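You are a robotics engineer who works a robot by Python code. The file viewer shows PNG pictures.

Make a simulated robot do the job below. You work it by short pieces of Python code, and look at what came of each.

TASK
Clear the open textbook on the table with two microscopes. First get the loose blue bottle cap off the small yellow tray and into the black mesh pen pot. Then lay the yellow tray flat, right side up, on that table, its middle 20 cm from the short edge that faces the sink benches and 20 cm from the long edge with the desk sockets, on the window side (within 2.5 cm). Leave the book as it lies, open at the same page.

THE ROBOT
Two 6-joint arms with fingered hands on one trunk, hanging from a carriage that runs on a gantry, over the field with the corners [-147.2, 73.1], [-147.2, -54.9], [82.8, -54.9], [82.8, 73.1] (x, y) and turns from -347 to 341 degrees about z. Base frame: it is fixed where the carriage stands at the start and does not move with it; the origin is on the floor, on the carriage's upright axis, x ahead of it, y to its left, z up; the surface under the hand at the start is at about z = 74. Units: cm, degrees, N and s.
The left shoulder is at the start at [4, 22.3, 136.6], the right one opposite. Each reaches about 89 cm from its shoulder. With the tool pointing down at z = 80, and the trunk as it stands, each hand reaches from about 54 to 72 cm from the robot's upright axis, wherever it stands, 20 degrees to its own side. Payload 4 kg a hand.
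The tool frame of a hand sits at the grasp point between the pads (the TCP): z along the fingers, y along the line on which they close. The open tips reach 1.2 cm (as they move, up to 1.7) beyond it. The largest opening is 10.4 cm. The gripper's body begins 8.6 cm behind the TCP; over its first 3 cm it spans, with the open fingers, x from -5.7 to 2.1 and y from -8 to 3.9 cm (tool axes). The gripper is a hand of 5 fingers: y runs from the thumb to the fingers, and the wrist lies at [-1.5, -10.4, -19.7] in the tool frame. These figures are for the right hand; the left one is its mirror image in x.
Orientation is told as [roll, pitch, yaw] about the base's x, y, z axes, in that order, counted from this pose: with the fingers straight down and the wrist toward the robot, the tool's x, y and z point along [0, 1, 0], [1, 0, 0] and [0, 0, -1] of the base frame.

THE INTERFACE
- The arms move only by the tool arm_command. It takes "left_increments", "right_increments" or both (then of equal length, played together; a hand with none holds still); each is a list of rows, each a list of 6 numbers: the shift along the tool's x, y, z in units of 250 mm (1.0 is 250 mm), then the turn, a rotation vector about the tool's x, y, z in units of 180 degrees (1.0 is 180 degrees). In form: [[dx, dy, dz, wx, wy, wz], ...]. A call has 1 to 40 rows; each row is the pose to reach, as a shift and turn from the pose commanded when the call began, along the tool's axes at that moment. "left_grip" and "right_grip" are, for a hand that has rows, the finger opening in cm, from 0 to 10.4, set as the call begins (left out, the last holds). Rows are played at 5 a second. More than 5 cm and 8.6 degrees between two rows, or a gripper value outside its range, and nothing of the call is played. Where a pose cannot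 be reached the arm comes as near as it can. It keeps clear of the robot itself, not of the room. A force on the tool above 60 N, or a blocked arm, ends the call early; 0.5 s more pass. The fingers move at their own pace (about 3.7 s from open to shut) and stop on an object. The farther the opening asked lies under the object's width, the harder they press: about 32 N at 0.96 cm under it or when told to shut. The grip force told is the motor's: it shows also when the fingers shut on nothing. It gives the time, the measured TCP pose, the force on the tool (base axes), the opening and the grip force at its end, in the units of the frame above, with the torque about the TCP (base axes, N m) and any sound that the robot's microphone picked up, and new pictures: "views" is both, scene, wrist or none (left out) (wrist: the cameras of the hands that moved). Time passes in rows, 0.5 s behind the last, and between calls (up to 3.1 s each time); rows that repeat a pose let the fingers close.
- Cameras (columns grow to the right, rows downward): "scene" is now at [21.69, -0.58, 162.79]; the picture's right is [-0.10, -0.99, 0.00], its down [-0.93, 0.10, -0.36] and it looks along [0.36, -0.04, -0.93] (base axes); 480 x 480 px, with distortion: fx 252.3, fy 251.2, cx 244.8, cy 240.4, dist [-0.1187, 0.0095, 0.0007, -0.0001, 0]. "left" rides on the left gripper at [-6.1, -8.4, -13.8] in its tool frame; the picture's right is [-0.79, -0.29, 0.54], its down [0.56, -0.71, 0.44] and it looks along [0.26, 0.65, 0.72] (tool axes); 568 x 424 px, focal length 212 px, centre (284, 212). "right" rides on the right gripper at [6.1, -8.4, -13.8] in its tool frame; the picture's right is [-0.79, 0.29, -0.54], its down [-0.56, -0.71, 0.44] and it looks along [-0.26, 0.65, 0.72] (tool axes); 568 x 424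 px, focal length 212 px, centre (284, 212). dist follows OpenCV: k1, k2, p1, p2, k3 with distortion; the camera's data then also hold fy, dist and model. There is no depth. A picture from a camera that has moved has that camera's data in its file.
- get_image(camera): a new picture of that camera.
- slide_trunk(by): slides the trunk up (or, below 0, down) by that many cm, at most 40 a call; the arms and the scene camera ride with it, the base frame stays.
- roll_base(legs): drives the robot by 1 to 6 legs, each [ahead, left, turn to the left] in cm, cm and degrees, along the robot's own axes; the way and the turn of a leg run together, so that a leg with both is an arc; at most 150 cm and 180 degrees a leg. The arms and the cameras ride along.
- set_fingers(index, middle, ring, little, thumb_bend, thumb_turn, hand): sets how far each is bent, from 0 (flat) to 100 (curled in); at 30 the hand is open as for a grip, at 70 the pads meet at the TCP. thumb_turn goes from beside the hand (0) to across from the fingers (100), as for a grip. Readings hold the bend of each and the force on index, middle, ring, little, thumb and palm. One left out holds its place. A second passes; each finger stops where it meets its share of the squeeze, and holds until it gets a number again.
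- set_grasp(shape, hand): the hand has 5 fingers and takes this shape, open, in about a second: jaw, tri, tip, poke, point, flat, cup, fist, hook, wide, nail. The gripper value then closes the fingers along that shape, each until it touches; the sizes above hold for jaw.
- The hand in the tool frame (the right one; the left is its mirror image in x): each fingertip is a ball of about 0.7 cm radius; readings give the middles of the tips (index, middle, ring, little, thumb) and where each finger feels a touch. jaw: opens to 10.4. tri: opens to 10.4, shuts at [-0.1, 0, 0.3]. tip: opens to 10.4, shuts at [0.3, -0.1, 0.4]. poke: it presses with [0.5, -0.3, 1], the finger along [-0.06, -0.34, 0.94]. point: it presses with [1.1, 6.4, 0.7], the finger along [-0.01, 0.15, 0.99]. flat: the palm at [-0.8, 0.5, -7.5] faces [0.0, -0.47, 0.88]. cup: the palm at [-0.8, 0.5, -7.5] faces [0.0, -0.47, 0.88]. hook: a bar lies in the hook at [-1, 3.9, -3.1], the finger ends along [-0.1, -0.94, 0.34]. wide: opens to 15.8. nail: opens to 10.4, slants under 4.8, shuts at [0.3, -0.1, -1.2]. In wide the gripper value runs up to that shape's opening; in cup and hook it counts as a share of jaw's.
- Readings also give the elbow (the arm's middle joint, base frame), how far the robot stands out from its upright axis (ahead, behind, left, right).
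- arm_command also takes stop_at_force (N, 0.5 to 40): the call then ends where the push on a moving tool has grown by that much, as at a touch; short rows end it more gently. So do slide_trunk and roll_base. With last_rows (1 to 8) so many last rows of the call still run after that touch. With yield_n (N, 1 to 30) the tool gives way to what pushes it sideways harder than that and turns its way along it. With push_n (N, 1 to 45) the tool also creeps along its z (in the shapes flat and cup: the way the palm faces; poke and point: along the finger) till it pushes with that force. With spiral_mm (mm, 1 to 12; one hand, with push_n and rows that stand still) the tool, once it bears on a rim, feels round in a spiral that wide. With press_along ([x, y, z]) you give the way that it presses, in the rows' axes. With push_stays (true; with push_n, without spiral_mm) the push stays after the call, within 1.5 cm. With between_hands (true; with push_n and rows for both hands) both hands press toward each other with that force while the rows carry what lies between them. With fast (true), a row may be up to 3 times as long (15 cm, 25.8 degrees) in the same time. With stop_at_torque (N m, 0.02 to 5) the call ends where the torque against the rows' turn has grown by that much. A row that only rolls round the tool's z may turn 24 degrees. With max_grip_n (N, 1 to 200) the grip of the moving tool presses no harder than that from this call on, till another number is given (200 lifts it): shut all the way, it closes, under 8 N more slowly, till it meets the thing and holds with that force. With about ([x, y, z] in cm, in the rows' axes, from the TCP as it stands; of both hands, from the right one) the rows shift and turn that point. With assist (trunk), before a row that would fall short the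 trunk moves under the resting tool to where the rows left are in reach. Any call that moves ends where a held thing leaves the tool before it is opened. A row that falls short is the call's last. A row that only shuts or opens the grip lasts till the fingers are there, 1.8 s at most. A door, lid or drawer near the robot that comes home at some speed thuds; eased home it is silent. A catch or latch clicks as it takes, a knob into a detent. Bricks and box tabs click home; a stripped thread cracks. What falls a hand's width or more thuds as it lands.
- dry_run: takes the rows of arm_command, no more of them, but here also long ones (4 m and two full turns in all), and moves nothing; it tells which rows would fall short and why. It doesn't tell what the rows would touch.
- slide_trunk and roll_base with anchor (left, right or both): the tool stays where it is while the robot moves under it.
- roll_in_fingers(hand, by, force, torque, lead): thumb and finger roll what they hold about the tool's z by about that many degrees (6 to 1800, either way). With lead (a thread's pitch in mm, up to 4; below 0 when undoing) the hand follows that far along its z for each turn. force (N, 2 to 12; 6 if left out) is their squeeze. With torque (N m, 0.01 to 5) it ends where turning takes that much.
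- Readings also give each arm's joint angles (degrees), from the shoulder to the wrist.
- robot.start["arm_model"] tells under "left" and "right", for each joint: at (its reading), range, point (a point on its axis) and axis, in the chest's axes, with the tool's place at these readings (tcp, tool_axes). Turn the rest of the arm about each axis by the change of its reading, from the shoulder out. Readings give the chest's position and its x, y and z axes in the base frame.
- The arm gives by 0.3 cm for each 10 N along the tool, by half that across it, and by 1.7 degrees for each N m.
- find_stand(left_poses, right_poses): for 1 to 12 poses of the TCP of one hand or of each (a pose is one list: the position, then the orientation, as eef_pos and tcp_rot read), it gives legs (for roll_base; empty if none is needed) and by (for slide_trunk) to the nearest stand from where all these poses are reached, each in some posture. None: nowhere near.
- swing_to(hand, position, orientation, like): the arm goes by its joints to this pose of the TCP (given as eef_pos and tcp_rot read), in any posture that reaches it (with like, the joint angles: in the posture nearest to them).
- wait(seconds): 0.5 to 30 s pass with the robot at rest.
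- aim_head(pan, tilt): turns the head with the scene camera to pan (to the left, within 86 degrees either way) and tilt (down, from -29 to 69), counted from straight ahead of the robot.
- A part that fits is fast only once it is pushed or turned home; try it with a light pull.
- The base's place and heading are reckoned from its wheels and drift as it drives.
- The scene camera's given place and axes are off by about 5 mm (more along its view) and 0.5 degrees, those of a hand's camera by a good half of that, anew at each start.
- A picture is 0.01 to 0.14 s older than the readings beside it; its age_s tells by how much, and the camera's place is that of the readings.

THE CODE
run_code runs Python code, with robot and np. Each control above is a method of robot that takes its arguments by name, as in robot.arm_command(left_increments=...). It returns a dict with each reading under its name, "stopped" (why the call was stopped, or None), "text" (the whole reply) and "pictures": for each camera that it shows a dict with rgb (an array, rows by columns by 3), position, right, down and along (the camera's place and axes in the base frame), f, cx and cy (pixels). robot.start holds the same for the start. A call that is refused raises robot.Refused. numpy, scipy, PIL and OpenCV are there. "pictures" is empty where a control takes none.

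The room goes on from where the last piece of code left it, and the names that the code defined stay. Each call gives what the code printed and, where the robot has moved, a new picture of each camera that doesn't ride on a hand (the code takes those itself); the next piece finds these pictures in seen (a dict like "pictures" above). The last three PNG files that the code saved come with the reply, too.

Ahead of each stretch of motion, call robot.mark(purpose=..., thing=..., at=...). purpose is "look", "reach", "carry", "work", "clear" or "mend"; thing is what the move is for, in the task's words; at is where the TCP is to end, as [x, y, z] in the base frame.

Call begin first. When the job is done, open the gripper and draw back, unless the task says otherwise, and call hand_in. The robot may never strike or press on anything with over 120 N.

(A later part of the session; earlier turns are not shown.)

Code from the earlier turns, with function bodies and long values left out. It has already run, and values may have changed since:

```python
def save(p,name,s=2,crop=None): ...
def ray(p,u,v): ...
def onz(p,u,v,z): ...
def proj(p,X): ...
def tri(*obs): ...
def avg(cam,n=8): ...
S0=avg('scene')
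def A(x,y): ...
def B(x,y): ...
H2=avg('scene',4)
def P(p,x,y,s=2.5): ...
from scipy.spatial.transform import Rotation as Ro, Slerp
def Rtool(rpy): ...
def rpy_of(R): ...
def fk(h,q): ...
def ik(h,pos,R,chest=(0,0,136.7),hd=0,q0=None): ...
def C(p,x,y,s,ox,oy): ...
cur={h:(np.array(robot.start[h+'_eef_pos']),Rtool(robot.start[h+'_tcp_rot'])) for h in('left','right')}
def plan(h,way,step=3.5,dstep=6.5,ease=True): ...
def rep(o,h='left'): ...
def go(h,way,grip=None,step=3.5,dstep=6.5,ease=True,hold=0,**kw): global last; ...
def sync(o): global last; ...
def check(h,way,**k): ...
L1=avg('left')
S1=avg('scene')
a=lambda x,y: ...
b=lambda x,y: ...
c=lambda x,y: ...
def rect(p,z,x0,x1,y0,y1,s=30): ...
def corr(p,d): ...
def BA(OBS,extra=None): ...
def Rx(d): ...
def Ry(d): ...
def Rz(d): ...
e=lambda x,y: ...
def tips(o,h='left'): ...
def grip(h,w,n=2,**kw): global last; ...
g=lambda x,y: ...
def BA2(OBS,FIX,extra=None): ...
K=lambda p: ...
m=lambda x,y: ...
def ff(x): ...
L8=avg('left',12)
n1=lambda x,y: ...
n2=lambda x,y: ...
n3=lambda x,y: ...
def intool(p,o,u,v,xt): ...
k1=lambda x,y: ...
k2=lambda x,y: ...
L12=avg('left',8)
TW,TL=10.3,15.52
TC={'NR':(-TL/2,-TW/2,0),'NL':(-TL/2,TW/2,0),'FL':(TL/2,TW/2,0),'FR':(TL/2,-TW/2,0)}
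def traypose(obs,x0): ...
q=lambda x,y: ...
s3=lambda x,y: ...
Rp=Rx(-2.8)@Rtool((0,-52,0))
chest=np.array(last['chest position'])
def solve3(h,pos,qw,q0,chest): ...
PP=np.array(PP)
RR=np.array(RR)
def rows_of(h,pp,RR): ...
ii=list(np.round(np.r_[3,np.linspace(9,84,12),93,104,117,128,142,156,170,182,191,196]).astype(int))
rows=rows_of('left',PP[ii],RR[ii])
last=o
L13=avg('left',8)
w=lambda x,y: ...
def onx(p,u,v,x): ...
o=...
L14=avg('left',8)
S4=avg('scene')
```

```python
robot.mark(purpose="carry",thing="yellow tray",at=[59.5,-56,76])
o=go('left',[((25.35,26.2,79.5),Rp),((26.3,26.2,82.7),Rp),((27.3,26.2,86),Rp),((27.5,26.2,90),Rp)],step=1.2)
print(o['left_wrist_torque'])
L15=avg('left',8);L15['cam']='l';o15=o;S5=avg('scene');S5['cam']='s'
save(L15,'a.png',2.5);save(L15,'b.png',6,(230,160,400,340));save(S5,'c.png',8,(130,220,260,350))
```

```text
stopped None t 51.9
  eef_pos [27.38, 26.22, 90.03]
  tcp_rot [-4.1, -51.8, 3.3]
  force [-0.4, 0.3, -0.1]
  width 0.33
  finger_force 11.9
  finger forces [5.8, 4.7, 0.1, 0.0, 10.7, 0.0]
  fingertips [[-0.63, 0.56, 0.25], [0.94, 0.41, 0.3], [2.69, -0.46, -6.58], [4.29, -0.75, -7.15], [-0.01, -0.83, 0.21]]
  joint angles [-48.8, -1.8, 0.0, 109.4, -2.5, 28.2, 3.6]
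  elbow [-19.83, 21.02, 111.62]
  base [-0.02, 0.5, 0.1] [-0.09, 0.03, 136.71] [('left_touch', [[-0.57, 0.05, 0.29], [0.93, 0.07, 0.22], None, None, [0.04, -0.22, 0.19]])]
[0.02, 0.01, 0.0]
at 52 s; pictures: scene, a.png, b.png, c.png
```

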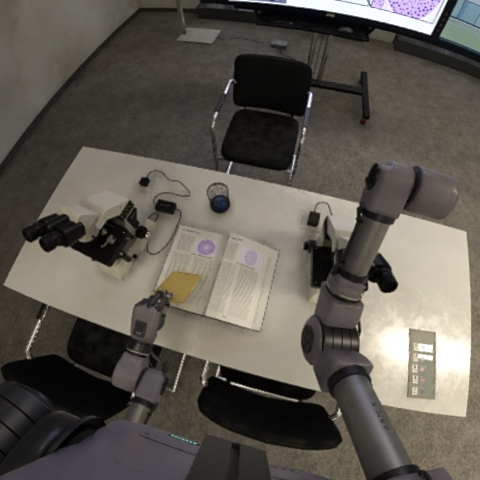

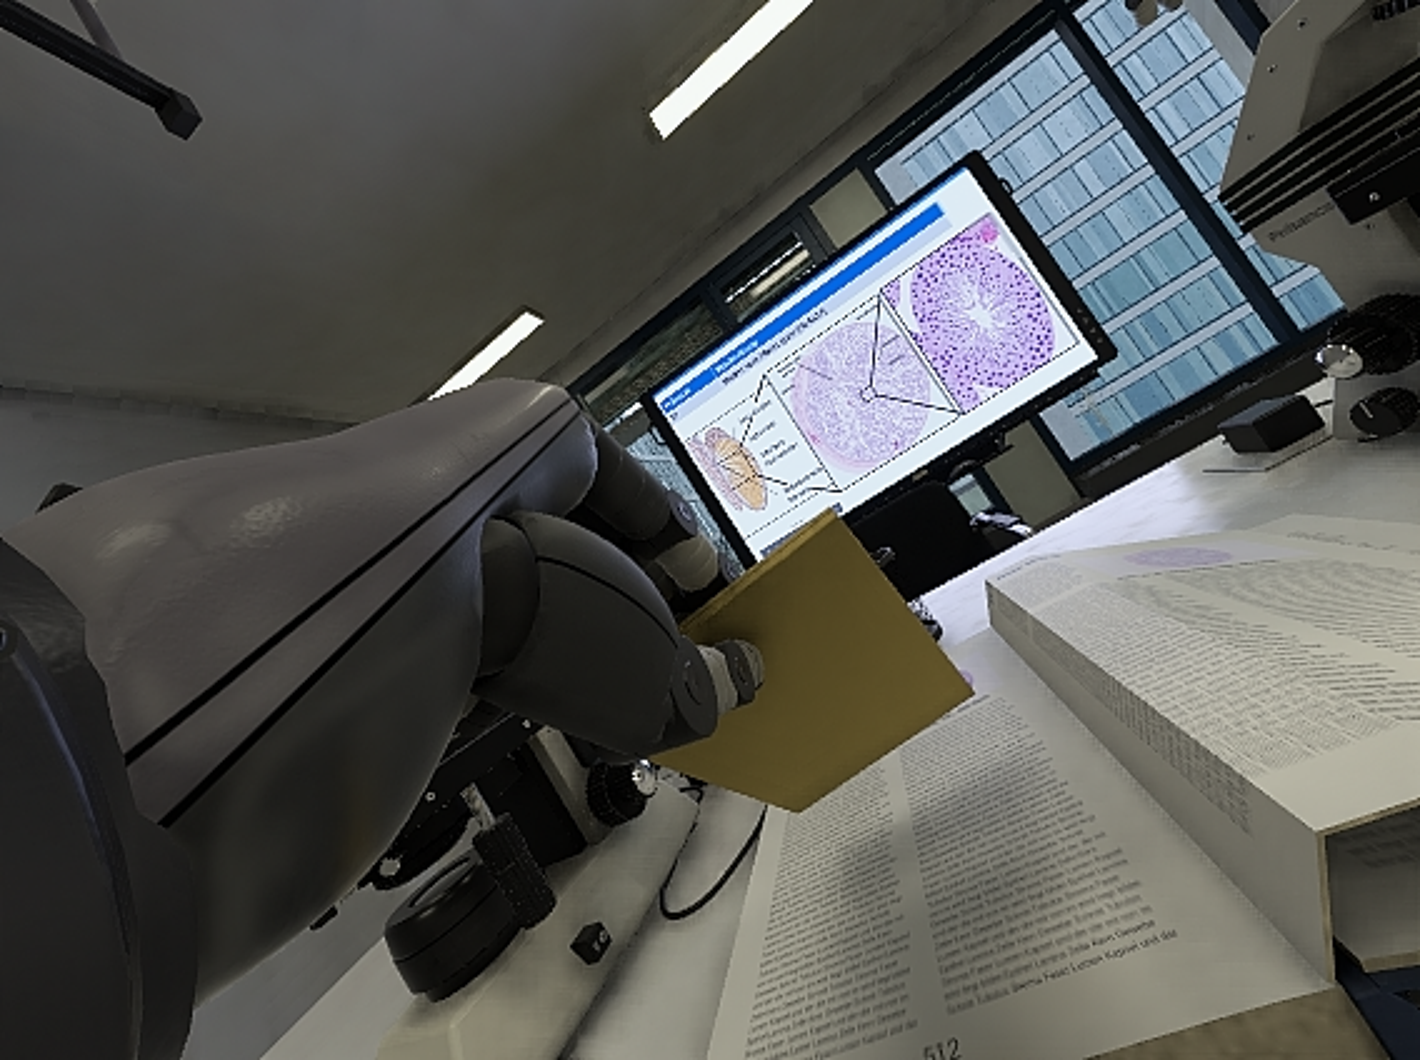

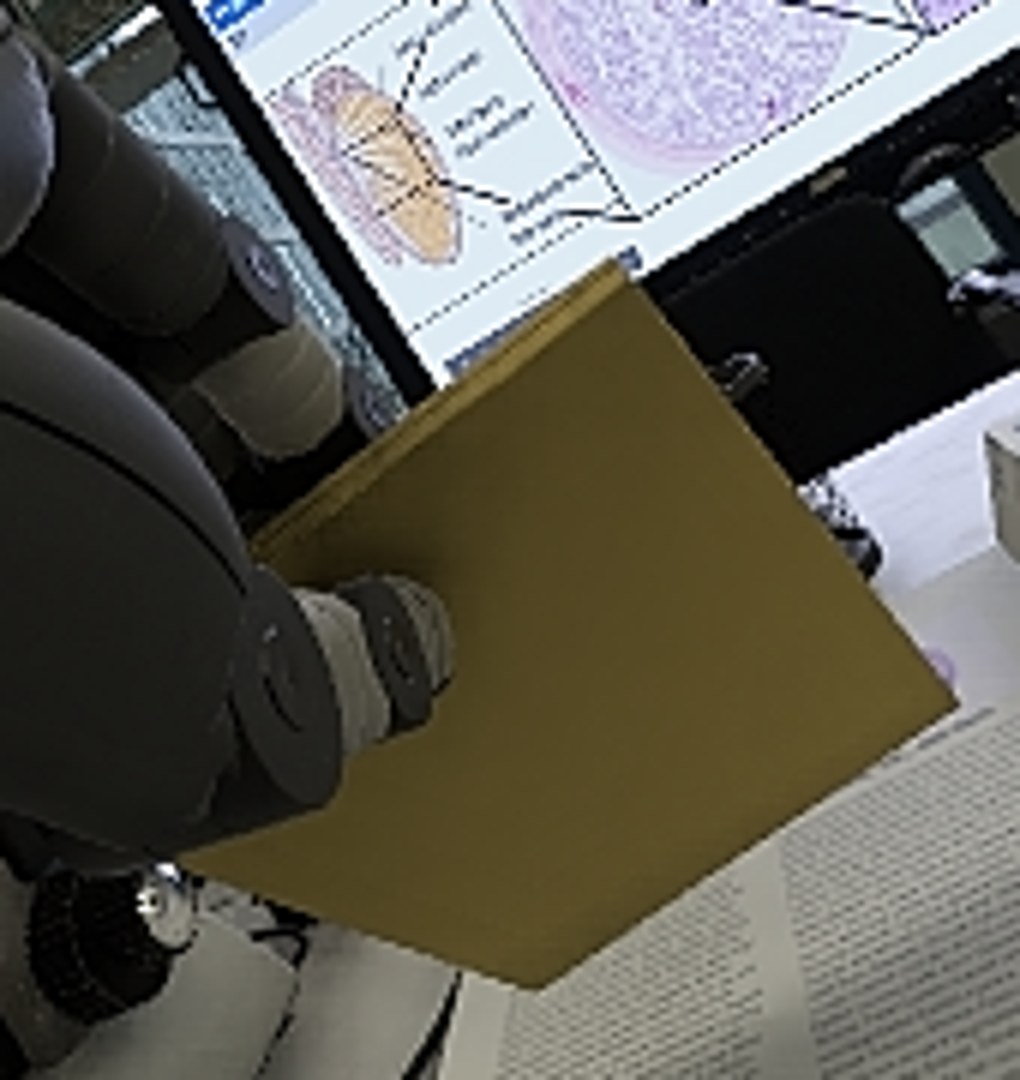

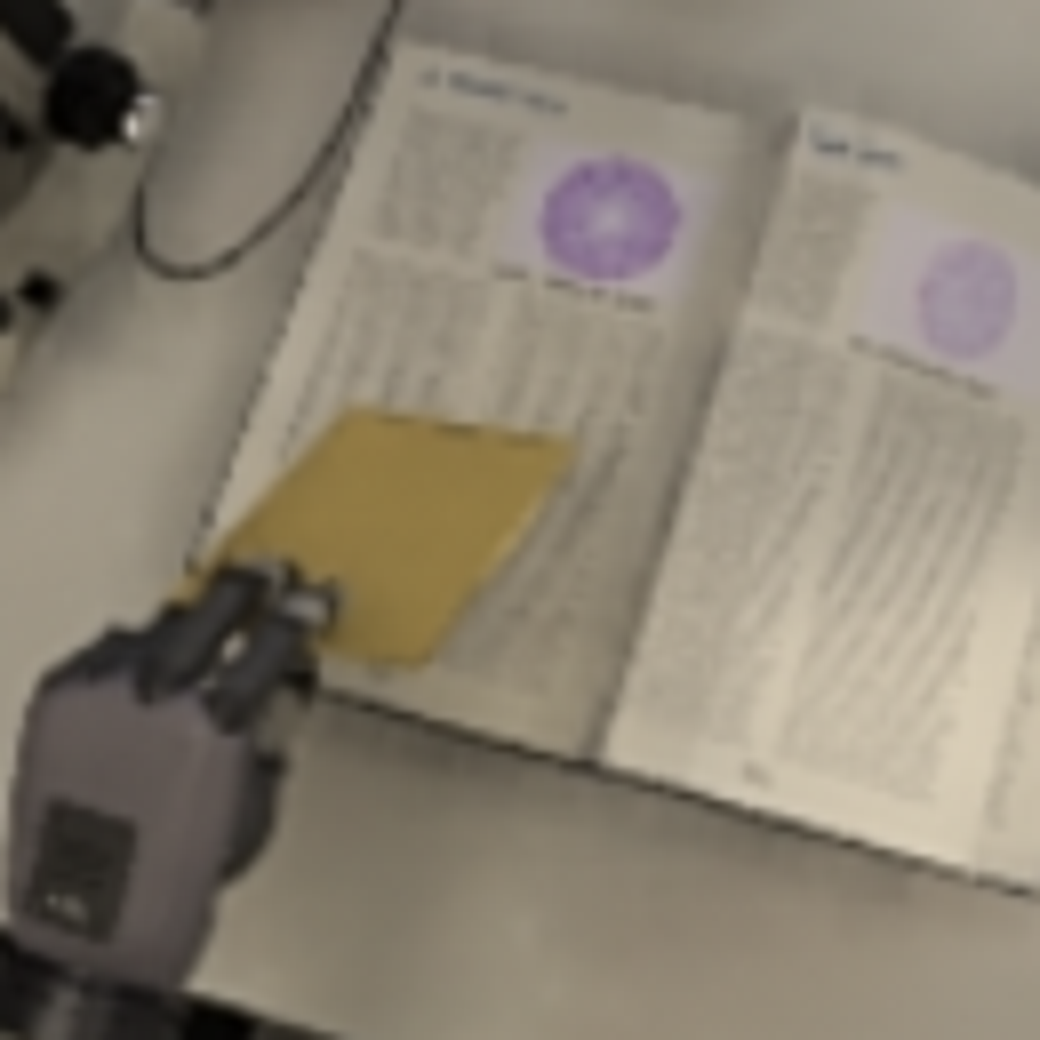

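```python
for k in list(TC)[:4]: TC[k+'b']=TC[k][:2]+(-.33,)
v=lambda x,y:C(L15,x,y,6,230,160);s5=lambda x,y:C(S5,x,y,8,130,220)
tp,tc=traypose([('NR',v(611,257)),('NRb',v(629,280)),('FRb',v(960,706)),('FLb',v(536,992)),('FL',s5(347,406)),('FR',s5(582,436)),('NR',s5(428,662))],[32,26,86,0,38,0])
Rn=Rtool(o15['left_tcp_rot']);pn=np.array(o15['left_eef_pos'])
TRt=Rn.T@Ro.from_euler('xyz',tp[3:],degrees=True).as_matrix();TPt=Rn.T@(tp[:3]-pn)
print('in tool',TPt,TRt,{k:Rn.T@(c_-pn) for k,c_ in tc.items()})
print('eyepiece R',tri(P(K(H2),452,995),P(K(S0),868,598),P(K(S1),972,712),P(K(L12),128,10)))
o_,w_=ray(*P(K(L12),60,0));print('eyepiece L',o_+w_*(-17.5-o_[1])/w_[1])
print('base front',onz(*P(K(L1),799,238),74),onz(*P(K(S1),772,750),74))
print('stage front',tri(P(K(L1),683,58),P(K(L12),392,335)))
print('head front low',tri(P(K(L8),165,172),P(K(L12),215,203)))
_,_,pts,ax=fk('right',last['right_joint angles']);print(pts+chest)
save(S5,'a.png',8,(285,190,415,390));save(H2,'b.png',8,(70,360,230,480))
```

```text
pose [31.95 26.21 85.77 -9.   44.57 -0.87] res [ 0.93  1.44 -0.72 -1.4  -0.38  0.01  0.04 -0.13  1.09  0.38 -0.36  1.1
 -0.67 -0.42]
{'NR': array([26.91, 21.2 , 91.79]), 'NL': array([25.93, 31.39, 90.64]), 'FL': array([36.99, 31.22, 79.75]), 'FR': array([37.96, 21.03, 80.9 ]), 'NRb': array([26.68, 21.15, 91.56]), 'NLb': array([25.7 , 31.34, 90.41]), 'FLb': array([36.76, 31.17, 79.52]), 'FRb': array([37.73, 20.99, 80.67])}
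in tool [ 0.17 -0.53  6.22] [[ 0.02  0.99  0.11]
 [-0.11 -0.11  0.99]
 [ 0.99 -0.03  0.11]] {'NR': array([-5.09,  0.91, -1.33]), 'NL': array([ 5.14, -0.23, -1.65]), 'FL': array([ 5.44, -1.97, 13.77]), 'FR': array([-4.79, -0.83, 14.09]), 'NRb': array([-5.13,  0.59, -1.36]), 'NLb': array([ 5.1 , -0.55, -1.69]), 'FLb': array([ 5.4 , -2.29, 13.73]), 'FRb': array([-4.83, -1.15, 14.06])}
eyepiece R (array([ 39.45, -25.  , 111.11]), [0.30978694909755855, 0.4029078671054122, 0.3678340006787656, 1.0703760597633967])
eyepiece L [ 38.01 -17.5  111.15]
base front [ 39.76 -16.61  74.  ] [ 40.27 -15.84  74.  ]
stage front (array([ 40.64, -13.82,  89.74]), [0.6038780509483981, 0.6038780509483777])
head front low (array([ 46.71, -25.91, 102.52]), [0.1760251396694212, 0.17602513966941372])
[[  3.91 -15.2  136.71]
 [  3.91 -22.27 136.71]
 [  9.65 -19.79 128.51]
 [ 25.55 -14.   111.09]
 [ 34.62 -13.72 116.04]
 [ 49.18 -20.89 130.76]
 [ 52.49 -20.89 126.36]]
at 52 s; pictures: a.png, b.png
```

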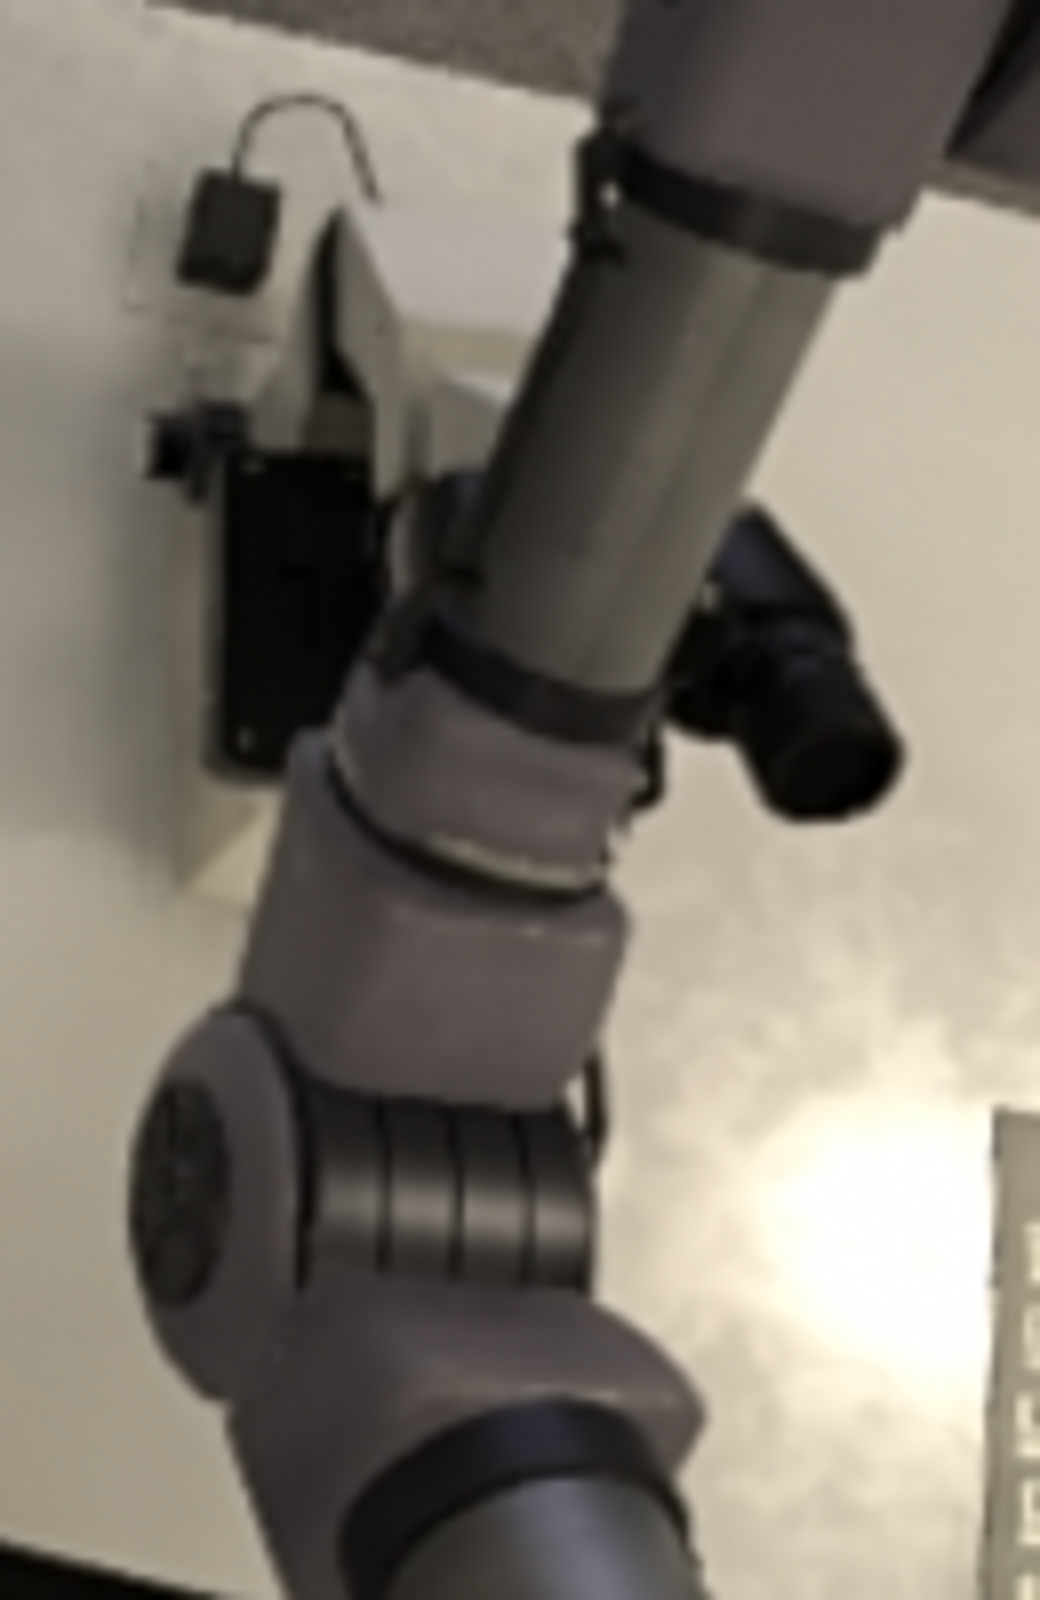

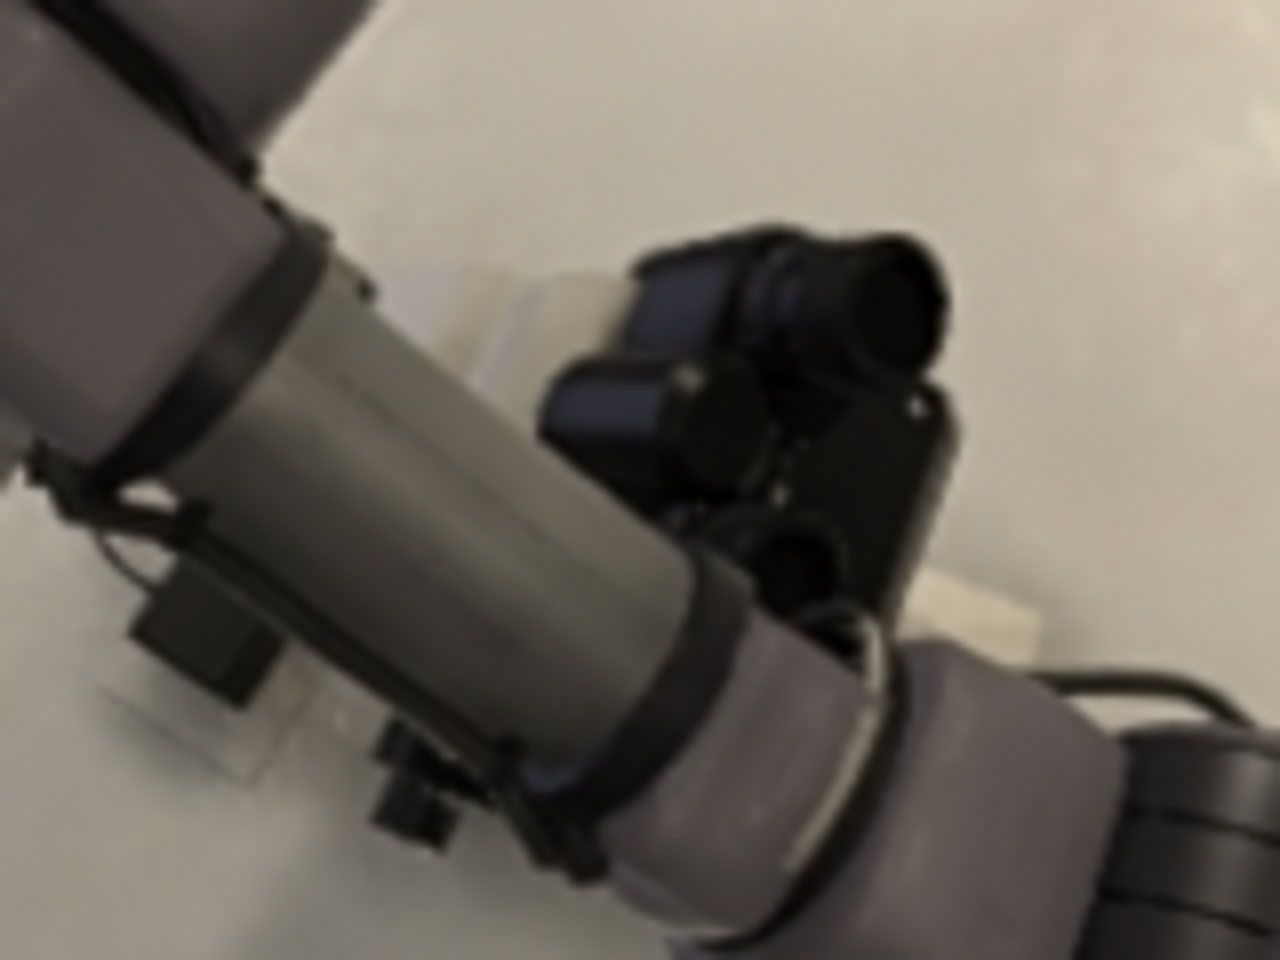

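```python
print('post',onz(*P(K(L8),1150,140),0))
def Vm(th):
    return np.eye(2) if abs(th)<1e-9 else np.array([[np.sin(th),-(1-np.cos(th))],[1-np.cos(th),np.sin(th)]])/th
def leg(a,b):
    th=np.radians(b[2]-a[2]);d=Rz(a[2])[:2,:2].T@(np.array(b[:2])-a[:2]);return [*map(float,np.linalg.solve(Vm(th),d)),float(b[2]-a[2])]
st=[np.array([0,0.,0]),np.array([-9,-32,0.]),np.array([-6,-53.5,-22.]),np.array([14,-53.5,-35.])]
legs=[leg(st[i],st[i+1]) for i in range(3)];print(legs)
for a_,l_ in zip(st,legs):
    for t in np.linspace(.2,1,5):
        xy=a_[:2]+Rz(a_[2])[:2,:2]@Vm(np.radians(l_[2])*t)@(np.array(l_[:2])*t);hd=a_[2]+l_[2]*t
        cs=[xy+Rz(hd)[:2,:2]@tc[k][:2] for k in('FL','FR','NL')]
        dist=min(np.hypot(max(38-c_[0],0),max(-33-c_[1],c_[1]+11,0)) for c_ in cs)
        print(xy,round(hd),np.array(cs).round(0).tolist(),round(dist,1))
```

```text
post [-73.37 -74.44   0.  ]
[[-9.0, -32.0, 0.0], [7.09075408310409, -20.65923589549397, -22.0], [17.61410044537142, 9.563676230818341, -13.0]]
[-1.8 -6.4] 0 [[35.0, 25.0], [36.0, 15.0], [24.0, 25.0]] 25.7
[ -3.6 -12.8] 0 [[33.0, 18.0], [34.0, 8.0], [22.0, 19.0]] 19.6
[ -5.4 -19.2] 0 [[32.0, 12.0], [33.0, 2.0], [21.0, 12.0]] 13.9
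[ -7.2 -25.6] 0 [[30.0, 6.0], [31.0, -5.0], [19.0, 6.0]] 9.7
[ -9. -32.] 0 [[28.0, -1.0], [29.0, -11.0], [17.0, -1.0]] 9.0
[ -7.74 -36.18] -4 [[32.0, -8.0], [32.0, -18.0], [21.0, -7.0]] 6.3
[ -6.81 -40.45] -9 [[35.0, -15.0], [34.0, -25.0], [24.0, -13.0]] 3.5
[ -6.2  -44.77] -13 [[37.0, -23.0], [36.0, -33.0], [26.0, -20.0]] 1.1
[ -5.93 -49.13] -18 [[39.0, -31.0], [37.0, -41.0], [28.0, -27.0]] 0.0
[ -6.  -53.5] -22 [[40.0, -38.0], [37.0, -48.0], [30.0, -34.0]] 5.4
[ -2.01 -53.14] -25 [[45.0, -40.0], [41.0, -50.0], [35.0, -35.0]] 4.1
[  2.   -52.95] -27 [[49.0, -42.0], [45.0, -52.0], [39.0, -37.0]] 3.9
[  6.   -52.95] -30 [[54.0, -44.0], [49.0, -54.0], [44.0, -39.0]] 5.6
[ 10.01 -53.14] -32 [[58.0, -47.0], [53.0, -56.0], [49.0, -41.0]] 7.5
[ 14.  -53.5] -35 [[62.0, -49.0], [57.0, -58.0], [53.0, -43.0]] 9.7
at 52 s; pictures: none, as the robot has not moved
```

```python
st=[np.array([0,0.,0]),np.array([-10,-32,0.]),np.array([-12.5,-53.5,-22.]),np.array([14,-53.5,-37.])]
legs=[leg(st[i],st[i+1]) for i in range(3)];dm=[]
for a_,l_ in zip(st,legs):
    for t in np.linspace(.1,1,10):
        xy=a_[:2]+Rz(a_[2])[:2,:2]@Vm(np.radians(l_[2])*t)@(np.array(l_[:2])*t);hd=a_[2]+l_[2]*t
        cs=[xy+Rz(hd)[:2,:2]@tc[k][:2] for k in('FL','FR','NL')]
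        dm.append(min(np.hypot(max(38-c_[0],0),max(-33-c_[1],c_[1]+11,0)) for c_ in cs))
print(legs,min(dm));assert min(dm)>5
robot.mark(purpose="carry",thing="yellow tray",at=[60,-55,76])
o=robot.slide_trunk(by=15);rep(o)
assert o['stopped'] is None and o['left_finger_force']>5 and o['left_width']>.15
o=robot.roll_base(legs=legs);rep(o);sync(o)
L16=avg('left',4);L16['cam']='l';o16=o;S6=avg('scene');S6['cam']='s'
save(S6,'a.png',2.5);save(L16,'b.png',2)
```

```text
[[-10.0, -32.0, 0.0], [1.6584950125186697, -21.71516009295054, -22.0], [23.130424970496684, 13.086564796221674, -15.0]] 4.644562070846007
Traceback (most recent call last):
  File "code46", line 9, in <module>
    print(legs,min(dm));assert min(dm)>5
                               ^^^^^^^^^
AssertionError
at 52 s; pictures: none, as the robot has not moved
```

```python
st=[np.array([0,0.,0]),np.array([-11,-32,0.]),np.array([-13.5,-53.8,-25.]),np.array([14,-53.8,-37.])]
legs=[leg(st[i],st[i+1]) for i in range(3)];dm=[]
for a_,l_ in zip(st,legs):
    for t in np.linspace(.1,1,10):
        xy=a_[:2]+Rz(a_[2])[:2,:2]@Vm(np.radians(l_[2])*t)@(np.array(l_[:2])*t);hd=a_[2]+l_[2]*t
        cs=[xy+Rz(hd)[:2,:2]@tc[k][:2] for k in('FL','FR','NL')]
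        dm.append(min(np.hypot(max(38-c_[0],0),max(-33-c_[1],c_[1]+11,0)) for c_ in cs))
print(legs,min(dm));assert min(dm)>5
robot.mark(purpose="carry",thing="yellow tray",at=[60,-55,76])
o=robot.slide_trunk(by=15);rep(o)
assert o['stopped'] is None and o['left_finger_force']>5 and o['left_width']>.15
o=robot.roll_base(legs=legs);rep(o);sync(o)
L16=avg('left',4);L16['cam']='l';o16=o;S6=avg('scene');S6['cam']='s'
save(S6,'a.png',2.5);save(L16,'b.png',2)
```

```text
[[-11.0, -32.0, 0.0], [2.295812368352999, -21.998445225099342, -25.0], [23.615238788091496, 14.189466996696304, -12.0]] 4.805516669569258
Traceback (most recent call last):
  File "code47", line 9, in <module>
    print(legs,min(dm));assert min(dm)>5
                               ^^^^^^^^^
AssertionError
at 52 s; pictures: none, as the robot has not moved
```

```python
robot.mark(purpose="carry",thing="yellow tray",at=[60,-55,76])
o=robot.slide_trunk(by=15);rep(o)
assert o['stopped'] is None and o['left_finger_force']>5 and o['left_width']>.15
o=robot.roll_base(legs=legs);rep(o);sync(o)
L16=avg('left',4);L16['cam']='l';o16=o;S6=avg('scene');S6['cam']='s'
save(S6,'a.png',2.5);save(L16,'b.png',2)
```

```text
stopped None t 54.3
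  eef_pos [27.56, 26.16, 105.07]
  tcp_rot [-4.1, -51.9, 3.3]
  force [0.1, -0.4, -1.3]
  width 0.3
  finger_force 12.4
  finger forces [5.4, 4.6, 0.0, 0.0, 10.3, 0.0]
  fingertips [[-0.63, 0.56, 0.25], [0.94, 0.41, 0.3], [2.69, -0.46, -6.58], [4.29, -0.75, -7.15], [-0.01, -0.83, 0.21]]
  joint angles [-48.7, -1.7, 0.0, 109.4, -2.3, 28.2, 3.5]
  elbow [-19.95, 21.59, 126.49]
  base [-0.02, 0.5, 0.1] [0.04, 0.07, 151.55] [('left_touch', [[-0.58, 0.07, 0.29], [0.99, -0.13, 0.21], None, None, [0.02, -0.3, 0.21]])]
stopped None t 59.5
  eef_pos [51.63, -49.45, 104.87]
  tcp_rot [-4.1, -51.7, -33.8]
  force [-0.4, -0.5, -0.3]
  width 0.13
  finger_force 11.8
  finger forces [5.9, 4.7, 0.1, 0.1, 10.8, 0.1]
  fingertips [[-0.5, 0.48, 0.44], [0.94, 0.41, 0.3], [2.69, -0.46, -6.58], [4.29, -0.75, -7.15], [-0.01, -0.83, 0.21]]
  joint angles [-48.8, -1.7, 0.0, 109.4, -2.4, 28.2, 3.5]
  elbow [10.66, -24.86, 126.68]
  base [14.35, -53.73, -36.8] [13.89, -53.64, 151.61] [('left_touch', [[-0.6, 0.02, 0.33], [1.0, -0.09, 0.24], None, None, [0.02, -0.29, 0.22]])]
at 60 s; pictures: scene, a.png, b.png
```

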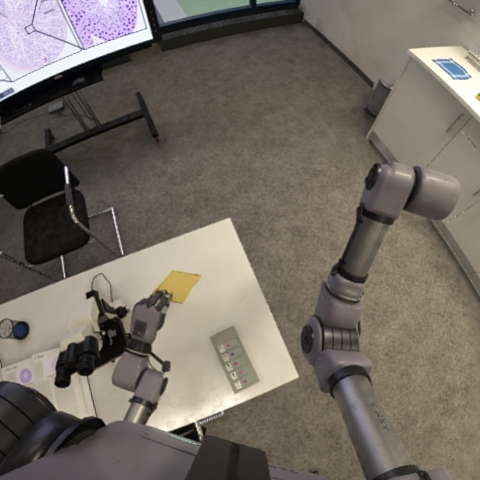

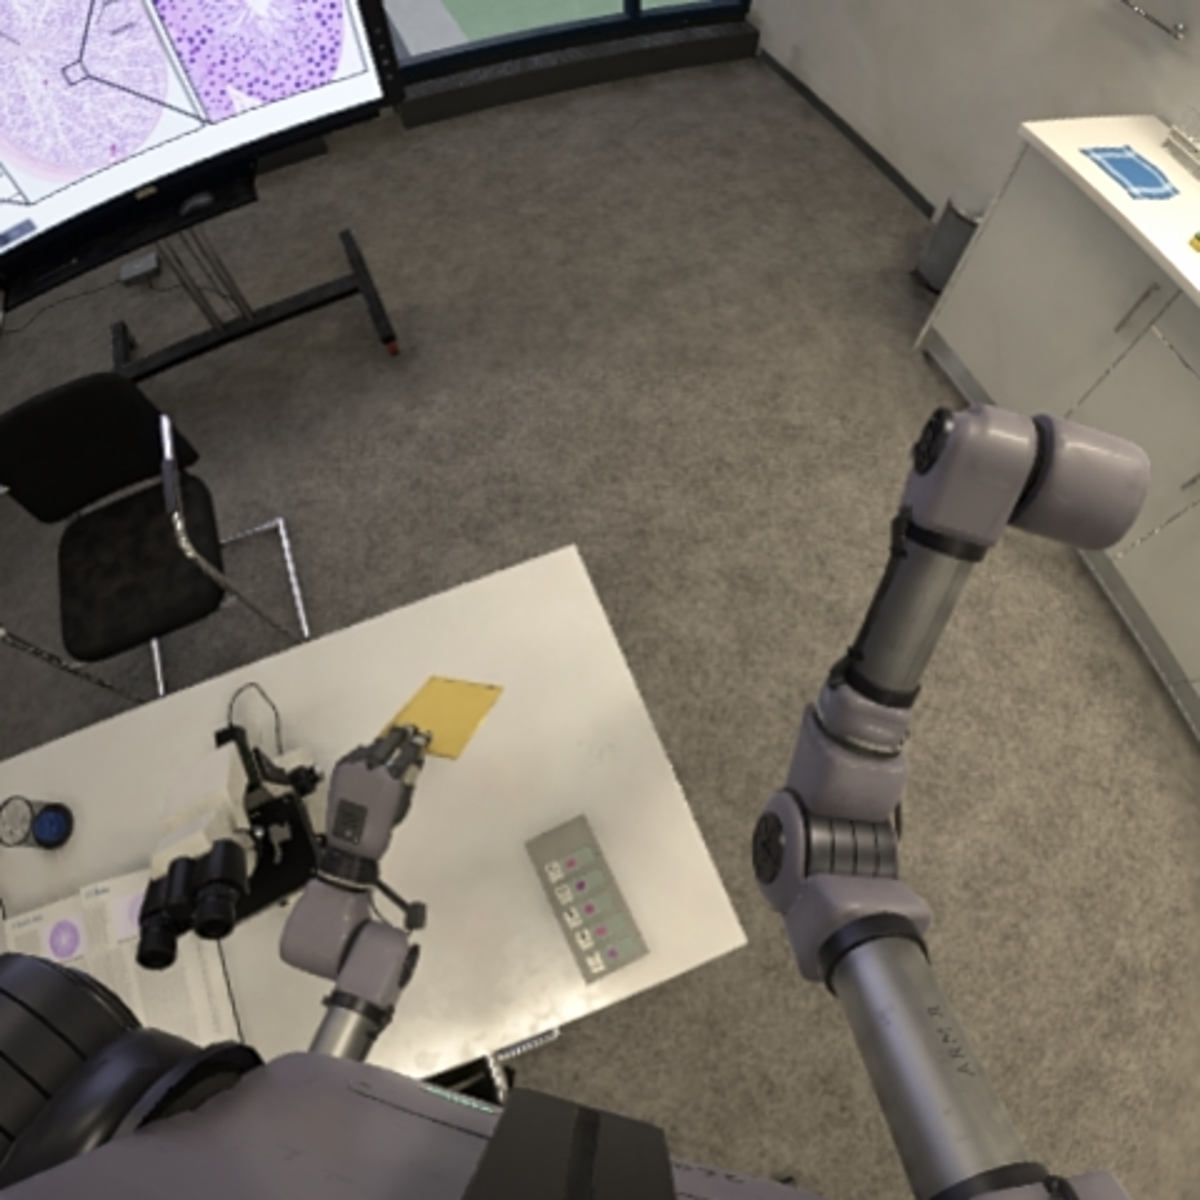

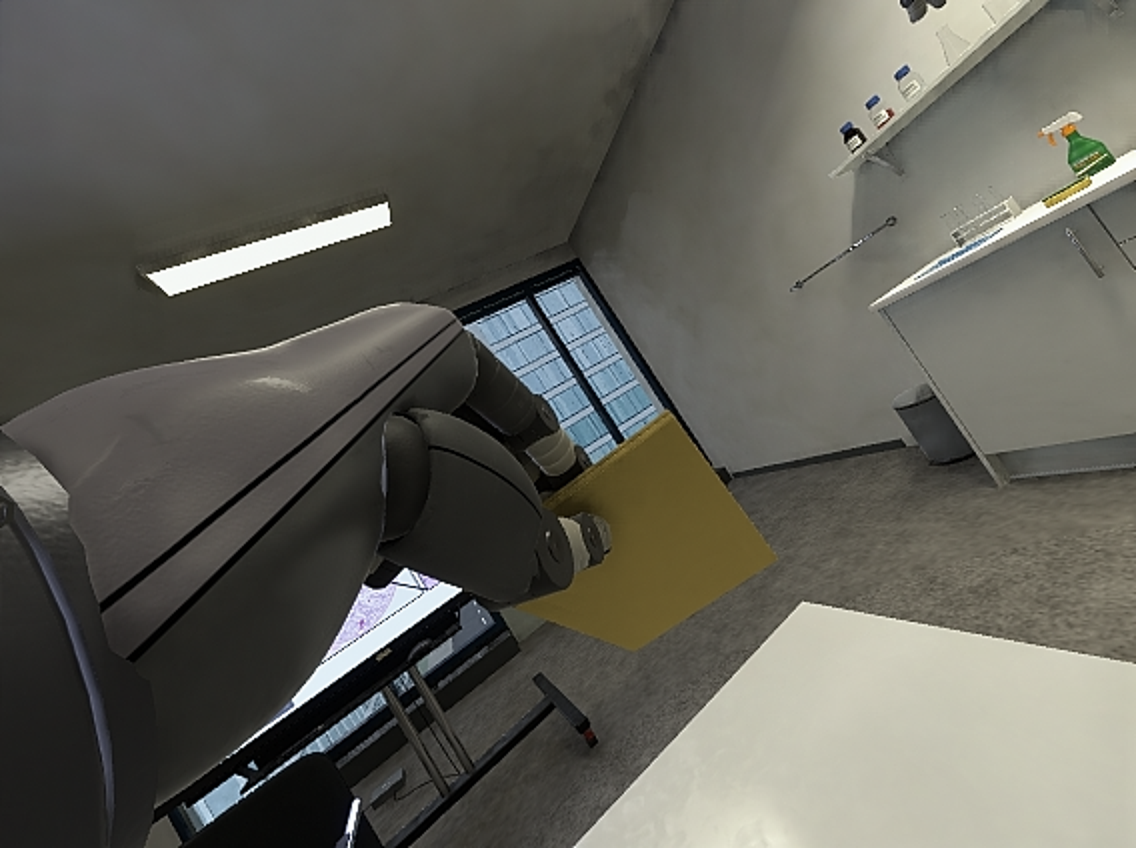

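```python
ZT=73.9
for n,(x,y) in dict(FR=(574,544),NR=(747,941),F1=(306,640),F2=(0,763),slFL=(524,843),slFR=(583,813),slNL=(590,983)).items(): print(n,onz(*P(K(S6),x,y),ZT))
for n,(x,y) in dict(FR=(803,601),R=(1135,662),F=(573,847)).items(): print('L',n,onz(*P(K(L16),x,y,2),ZT))
print(tri(P(K(S6),574,544),P(K(L16),803,601,2),P(K(S0),1008,418),P(K(S1),1165,578)))
print('eyepiece',tri(P(K(S6),213,922),P(K(S1),972,712)),'stage',onz(*P(K(S6),318,872),90.5),onz(*P(K(S6),297,793),90.5),'knob',onz(*P(K(S6),322,773),83))
```

```text
FR [ 84.68 -78.47  73.9 ]
NR [ 12.67 -78.71  73.9 ]
F1 [ 85.15 -27.4   73.9 ]
F2 [84.36 36.71 73.9 ]
slFL [ 38.83 -52.69  73.9 ]
slFR [ 39.7 -62.9  73.9]
slNL [ 16.23 -54.84  73.9 ]
L FR [ 84.94 -79.08  73.9 ]
L R [ 55.86 -79.17  73.9 ]
L F [ 84.82 -40.3   73.9 ]
(array([ 84.57, -78.51,  74.12]), [0.06230956100602187, 0.28609713409187065, 0.0636076519563122, 0.2350203687545745])
eyepiece (array([ 39.84, -24.76, 111.24]), [0.10335417300771105, 0.1033541730077102]) stage [ 43.87 -27.7   90.5 ] [ 55.03 -27.41  90.5 ] knob [ 58.55 -28.52  83.  ]
at 60 s; pictures: none, as the robot has not moved
```

```python
TGT=np.array([64.75,-58.7,ZT])
Rpl=Rz(-36.5)@Rx(2)@Rtool((0,-52,0))
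Rt=Rpl@TRt;print('tray axes',Rt.T)
edge=Rt[:,1].copy();edge[2]=0;edge/=np.linalg.norm(edge);u=np.array([edge[1],-edge[0],0]);print(u,np.degrees(np.arctan2(u[1],u[0])))
far_t=TPt+TRt@np.array([TL/2,0,-.33]);far=TGT+u*TL/2
off=Rpl@far_t;lat=off@edge;rad=np.hypot(off@u,off[2]);a0=np.degrees(np.arctan2(-off[2],off@u));print(off,lat,rad,a0)
arc=lambda a_:far-edge*lat-u*rad*np.cos(np.radians(a_))+np.array([0,0,rad*np.sin(np.radians(a_))])
way=[(arc(a0)+[0,0,1.5],Rpl)]+[(arc(a_),Rpl) for a_ in np.linspace(a0,14,5)]
print([w_[0] for w_ in way])
o=robot.slide_trunk(by=-15);rep(o);sync(o)
check('left',way+[(arc(9.5),Rpl)],step=1.6)
```

```text
tray axes [[ 0.6  -0.39 -0.7 ]
 [ 0.52  0.86 -0.03]
 [ 0.61 -0.34  0.71]]
[ 0.86 -0.52  0.  ] -31.14370275452808
[ 8.32 -5.37 -9.89] -0.2934977381886017 13.999283154567374 44.97336537589005
[array([ 63.07, -57.34,  85.29]), array([ 63.07, -57.34,  83.79]), array([ 62.  , -56.7 ,  82.37]), array([ 61.11, -56.16,  80.79]), array([ 60.41, -55.74,  79.09]), array([ 59.92, -55.44,  77.29])]
stopped None t 61.9
  eef_pos [51.65, -49.5, 90.05]
  tcp_rot [-4.2, -51.7, -33.7]
  force [0.5, -0.3, -1.2]
  width 0.13
  finger_force 12.1
  finger forces [5.9, 4.7, 0.0, 0.1, 10.8, 0.1]
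  fingertips [[-0.5, 0.48, 0.44], [0.94, 0.41, 0.3], [2.69, -0.46, -6.58], [4.29, -0.75, -7.15], [-0.01, -0.83, 0.21]]
  joint angles [-48.8, -1.7, 0.0, 109.7, -2.4, 28.0, 3.6]
  elbow [10.94, -24.63, 111.79]
  base [13.61, -53.91, -37.1] [13.84, -53.8, 136.62] [('left_touch', [[-0.64, 0.07, 0.33], [0.98, -0.08, 0.22], None, None, [0.04, -0.21, 0.34]])]
[ 52.4 -50.   90. ] [-47.  -1.   0. 109.  -2.  27.   3.] 0.0 elb [ 11. -25. 111.] wr [ 36. -35.  94.] ax [-0.6  -0.8  -0.02]
[ 53.8 -51.   90. ] [-45.  -1.   0. 109.  -2.  25.   3.] 0.0 elb [ 12. -26. 110.] wr [ 37. -36.  94.] ax [-0.6  -0.8  -0.01]
[ 55.8 -52.4  89.8] [-41.  -1.   0. 108.  -1.  22.   2.] 0.0 elb [ 14. -27. 109.] wr [ 39. -38.  94.] ax [-0.6  -0.8  -0.01]
[ 57.6 -53.6  89.5] [-38.  -1.   0. 106.  -1.  21.   1.] 0.0 elb [ 15. -28. 108.] wr [ 41. -39.  93.] ax [-0.6 -0.8 -0. ]
[ 59.1 -54.6  89.1] [-35.  -1.   0. 104.  -1.  19.   1.] 0.0 elb [ 16. -29. 107.] wr [ 42. -40.  93.] ax [-0.6 -0.8  0. ]
[ 60.4 -55.5  88.6] [-32.  -1.   0. 102.  -0.  19.  -0.] 0.0 elb [ 18. -29. 106.] wr [ 44. -41.  93.] ax [-0.6  -0.8   0.01]
[ 61.5 -56.2  88. ] [-30.  -1.   0. 100.   0.  19.  -1.] 0.0 elb [ 19. -30. 105.] wr [ 45. -42.  92.] ax [-0.6  -0.8   0.01]
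[ 62.2 -56.8  87.3] [-28.  -1.   0.  98.   0.  19.  -2.] 0.0 elb [ 19. -31. 105.] wr [ 45. -43.  91.] ax [-0.6  -0.8   0.02]
[ 62.8 -57.1  86.5] [-26.  -1.   0.  96.   1.  20.  -3.] 0.0 elb [ 20. -31. 104.] wr [ 46. -43.  90.] ax [-0.6  -0.8   0.02]
[ 63.  -57.3  85.7] [-25.  -1.   0.  93.   1.  21.  -3.] 0.0 elb [ 21. -32. 104.] wr [ 46. -43.  90.] ax [-0.59 -0.8   0.02]
[ 63.1 -57.3  84.5] [-24.  -1.   0.  90.   1.  23.  -3.] 0.0 elb [ 21. -32. 104.] wr [ 46. -43.  88.] ax [-0.59 -0.8   0.03]
[ 62.7 -57.1  83.1] [-24.  -1.   0.  87.   1.  26.  -3.] 0.0 elb [ 21. -32. 104.] wr [ 46. -43.  87.] ax [-0.59 -0.8   0.02]
[ 61.7 -56.5  81.9] [-24.  -1.   0.  84.   0.  29.  -3.] 0.0 elb [ 21. -32. 104.] wr [ 45. -42.  86.] ax [-0.59 -0.8   0.02]
[ 61.  -56.1  80.6] [-24.  -1.   0.  81.   0.  32.  -3.] 0.0 elb [ 21. -32. 104.] wr [ 44. -42.  85.] ax [-0.59 -0.8   0.02]
[ 60.4 -55.8  79.2] [-23.  -1.   0.  77.   0.  35.  -3.] 0.0 elb [ 21. -32. 104.] wr [ 44. -42.  83.] ax [-0.59 -0.8   0.02]
[ 60.  -55.5  77.7] [-22.  -1.   0.  73.   0.  38.  -3.] 0.0 elb [ 22. -33. 104.] wr [ 43. -41.  82.] ax [-0.59 -0.8   0.02]
[ 59.8 -55.4  76.7] [-21.  -1.   0.  70.   0.  40.  -3.] 0.0 elb [ 22. -33. 103.] wr [ 43. -41.  81.] ax [-0.59 -0.8   0.02]
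[ 59.7 -55.3  76.2] [-20.  -1.   0.  68.   0.  41.  -3.] 0.0 elb [ 23. -33. 103.] wr [ 43. -41.  80.] ax [-0.59 -0.8   0.02]
every row is in reach
left fingertips at the last pose, as now bent (base frame): [[59.8, -56.1, 76.3], [60.7, -54.8, 76.4], [56.8, -49.9, 80.0], [57.3, -48.3, 80.2], [59.5, -55.1, 75.4]]
at 62 s; pictures: scene
```

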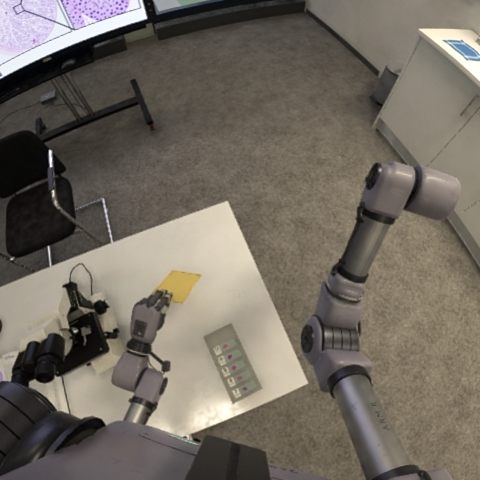

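```python
o=go('left',[((58,-53.8,88.8),Rpl),(arc(a0)+[0,0,.8],Rpl)],step=2.5)
o=go('left',[(arc(a_),Rpl) for a_ in np.linspace(a0,11,6)],step=.6,ease=False,stop_at_force=8)
print(o['left_wrist_torque']);print(tips(o))
L17=avg('left',4);L17['cam']='l';o17=o;S7=avg('scene');S7['cam']='s'
save(L17,'a.png',2.5);save(L17,'b.png',6,(230,160,400,340));save(S7,'c.png',8,(130,190,260,320))
```

```text
stopped None t 64.3
  eef_pos [63.04, -57.17, 84.49]
  tcp_rot [3.3, -52.0, -39.1]
  force [0.2, -0.8, -0.5]
  width 0.13
  finger_force 11.9
  finger forces [5.7, 4.7, 0.1, 0.0, 10.8, 0.0]
  fingertips [[-0.5, 0.48, 0.44], [0.94, 0.41, 0.3], [2.69, -0.46, -6.58], [4.29, -0.75, -7.15], [-0.01, -0.83, 0.21]]
  joint angles [-24.6, -0.9, 0.0, 90.7, 0.8, 22.8, -3.6]
  elbow [21.28, -31.81, 104.29]
  base [13.61, -53.91, -37.1] [13.83, -53.79, 136.61] [('left_touch', [[-0.61, 0.04, 0.28], [0.99, -0.07, 0.22], None, None, [0.06, -0.23, 0.26]])]
stopped None t 68.3
  eef_pos [59.94, -55.39, 76.75]
  tcp_rot [3.6, -52.6, -39.3]
  force [1.8, 0.0, 2.9]
  width 0.27
  finger_force 12.1
  finger forces [5.6, 13.7, 0.0, 0.0, 16.0, 0.0]
  fingertips [[-0.61, 0.49, 0.28], [1.06, 0.47, 0.2], [2.69, -0.46, -6.58], [4.29, -0.75, -7.15], [-0.02, -1.15, 0.35]]
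  joint angles [-21.0, -1.2, 0.0, 69.6, 0.5, 41.2, -3.7]
  elbow [22.82, -33.17, 103.59]
  base [13.61, -53.91, -37.1] [13.87, -53.8, 136.62] [('left_touch', [[-0.56, -0.06, 0.48], [0.64, 0.11, 0.94], None, None, [0.05, -1.23, -1.28]])]
[-0.23, -0.4, 0.04]
[[ 59.99 -56.2   76.95]
 [ 60.92 -54.81  77.04]
 [ 57.02 -50.07  80.48]
 [ 57.46 -48.41  80.65]
 [ 59.62 -55.12  75.62]]
at 68 s; pictures: scene, a.png, b.png, c.png
```

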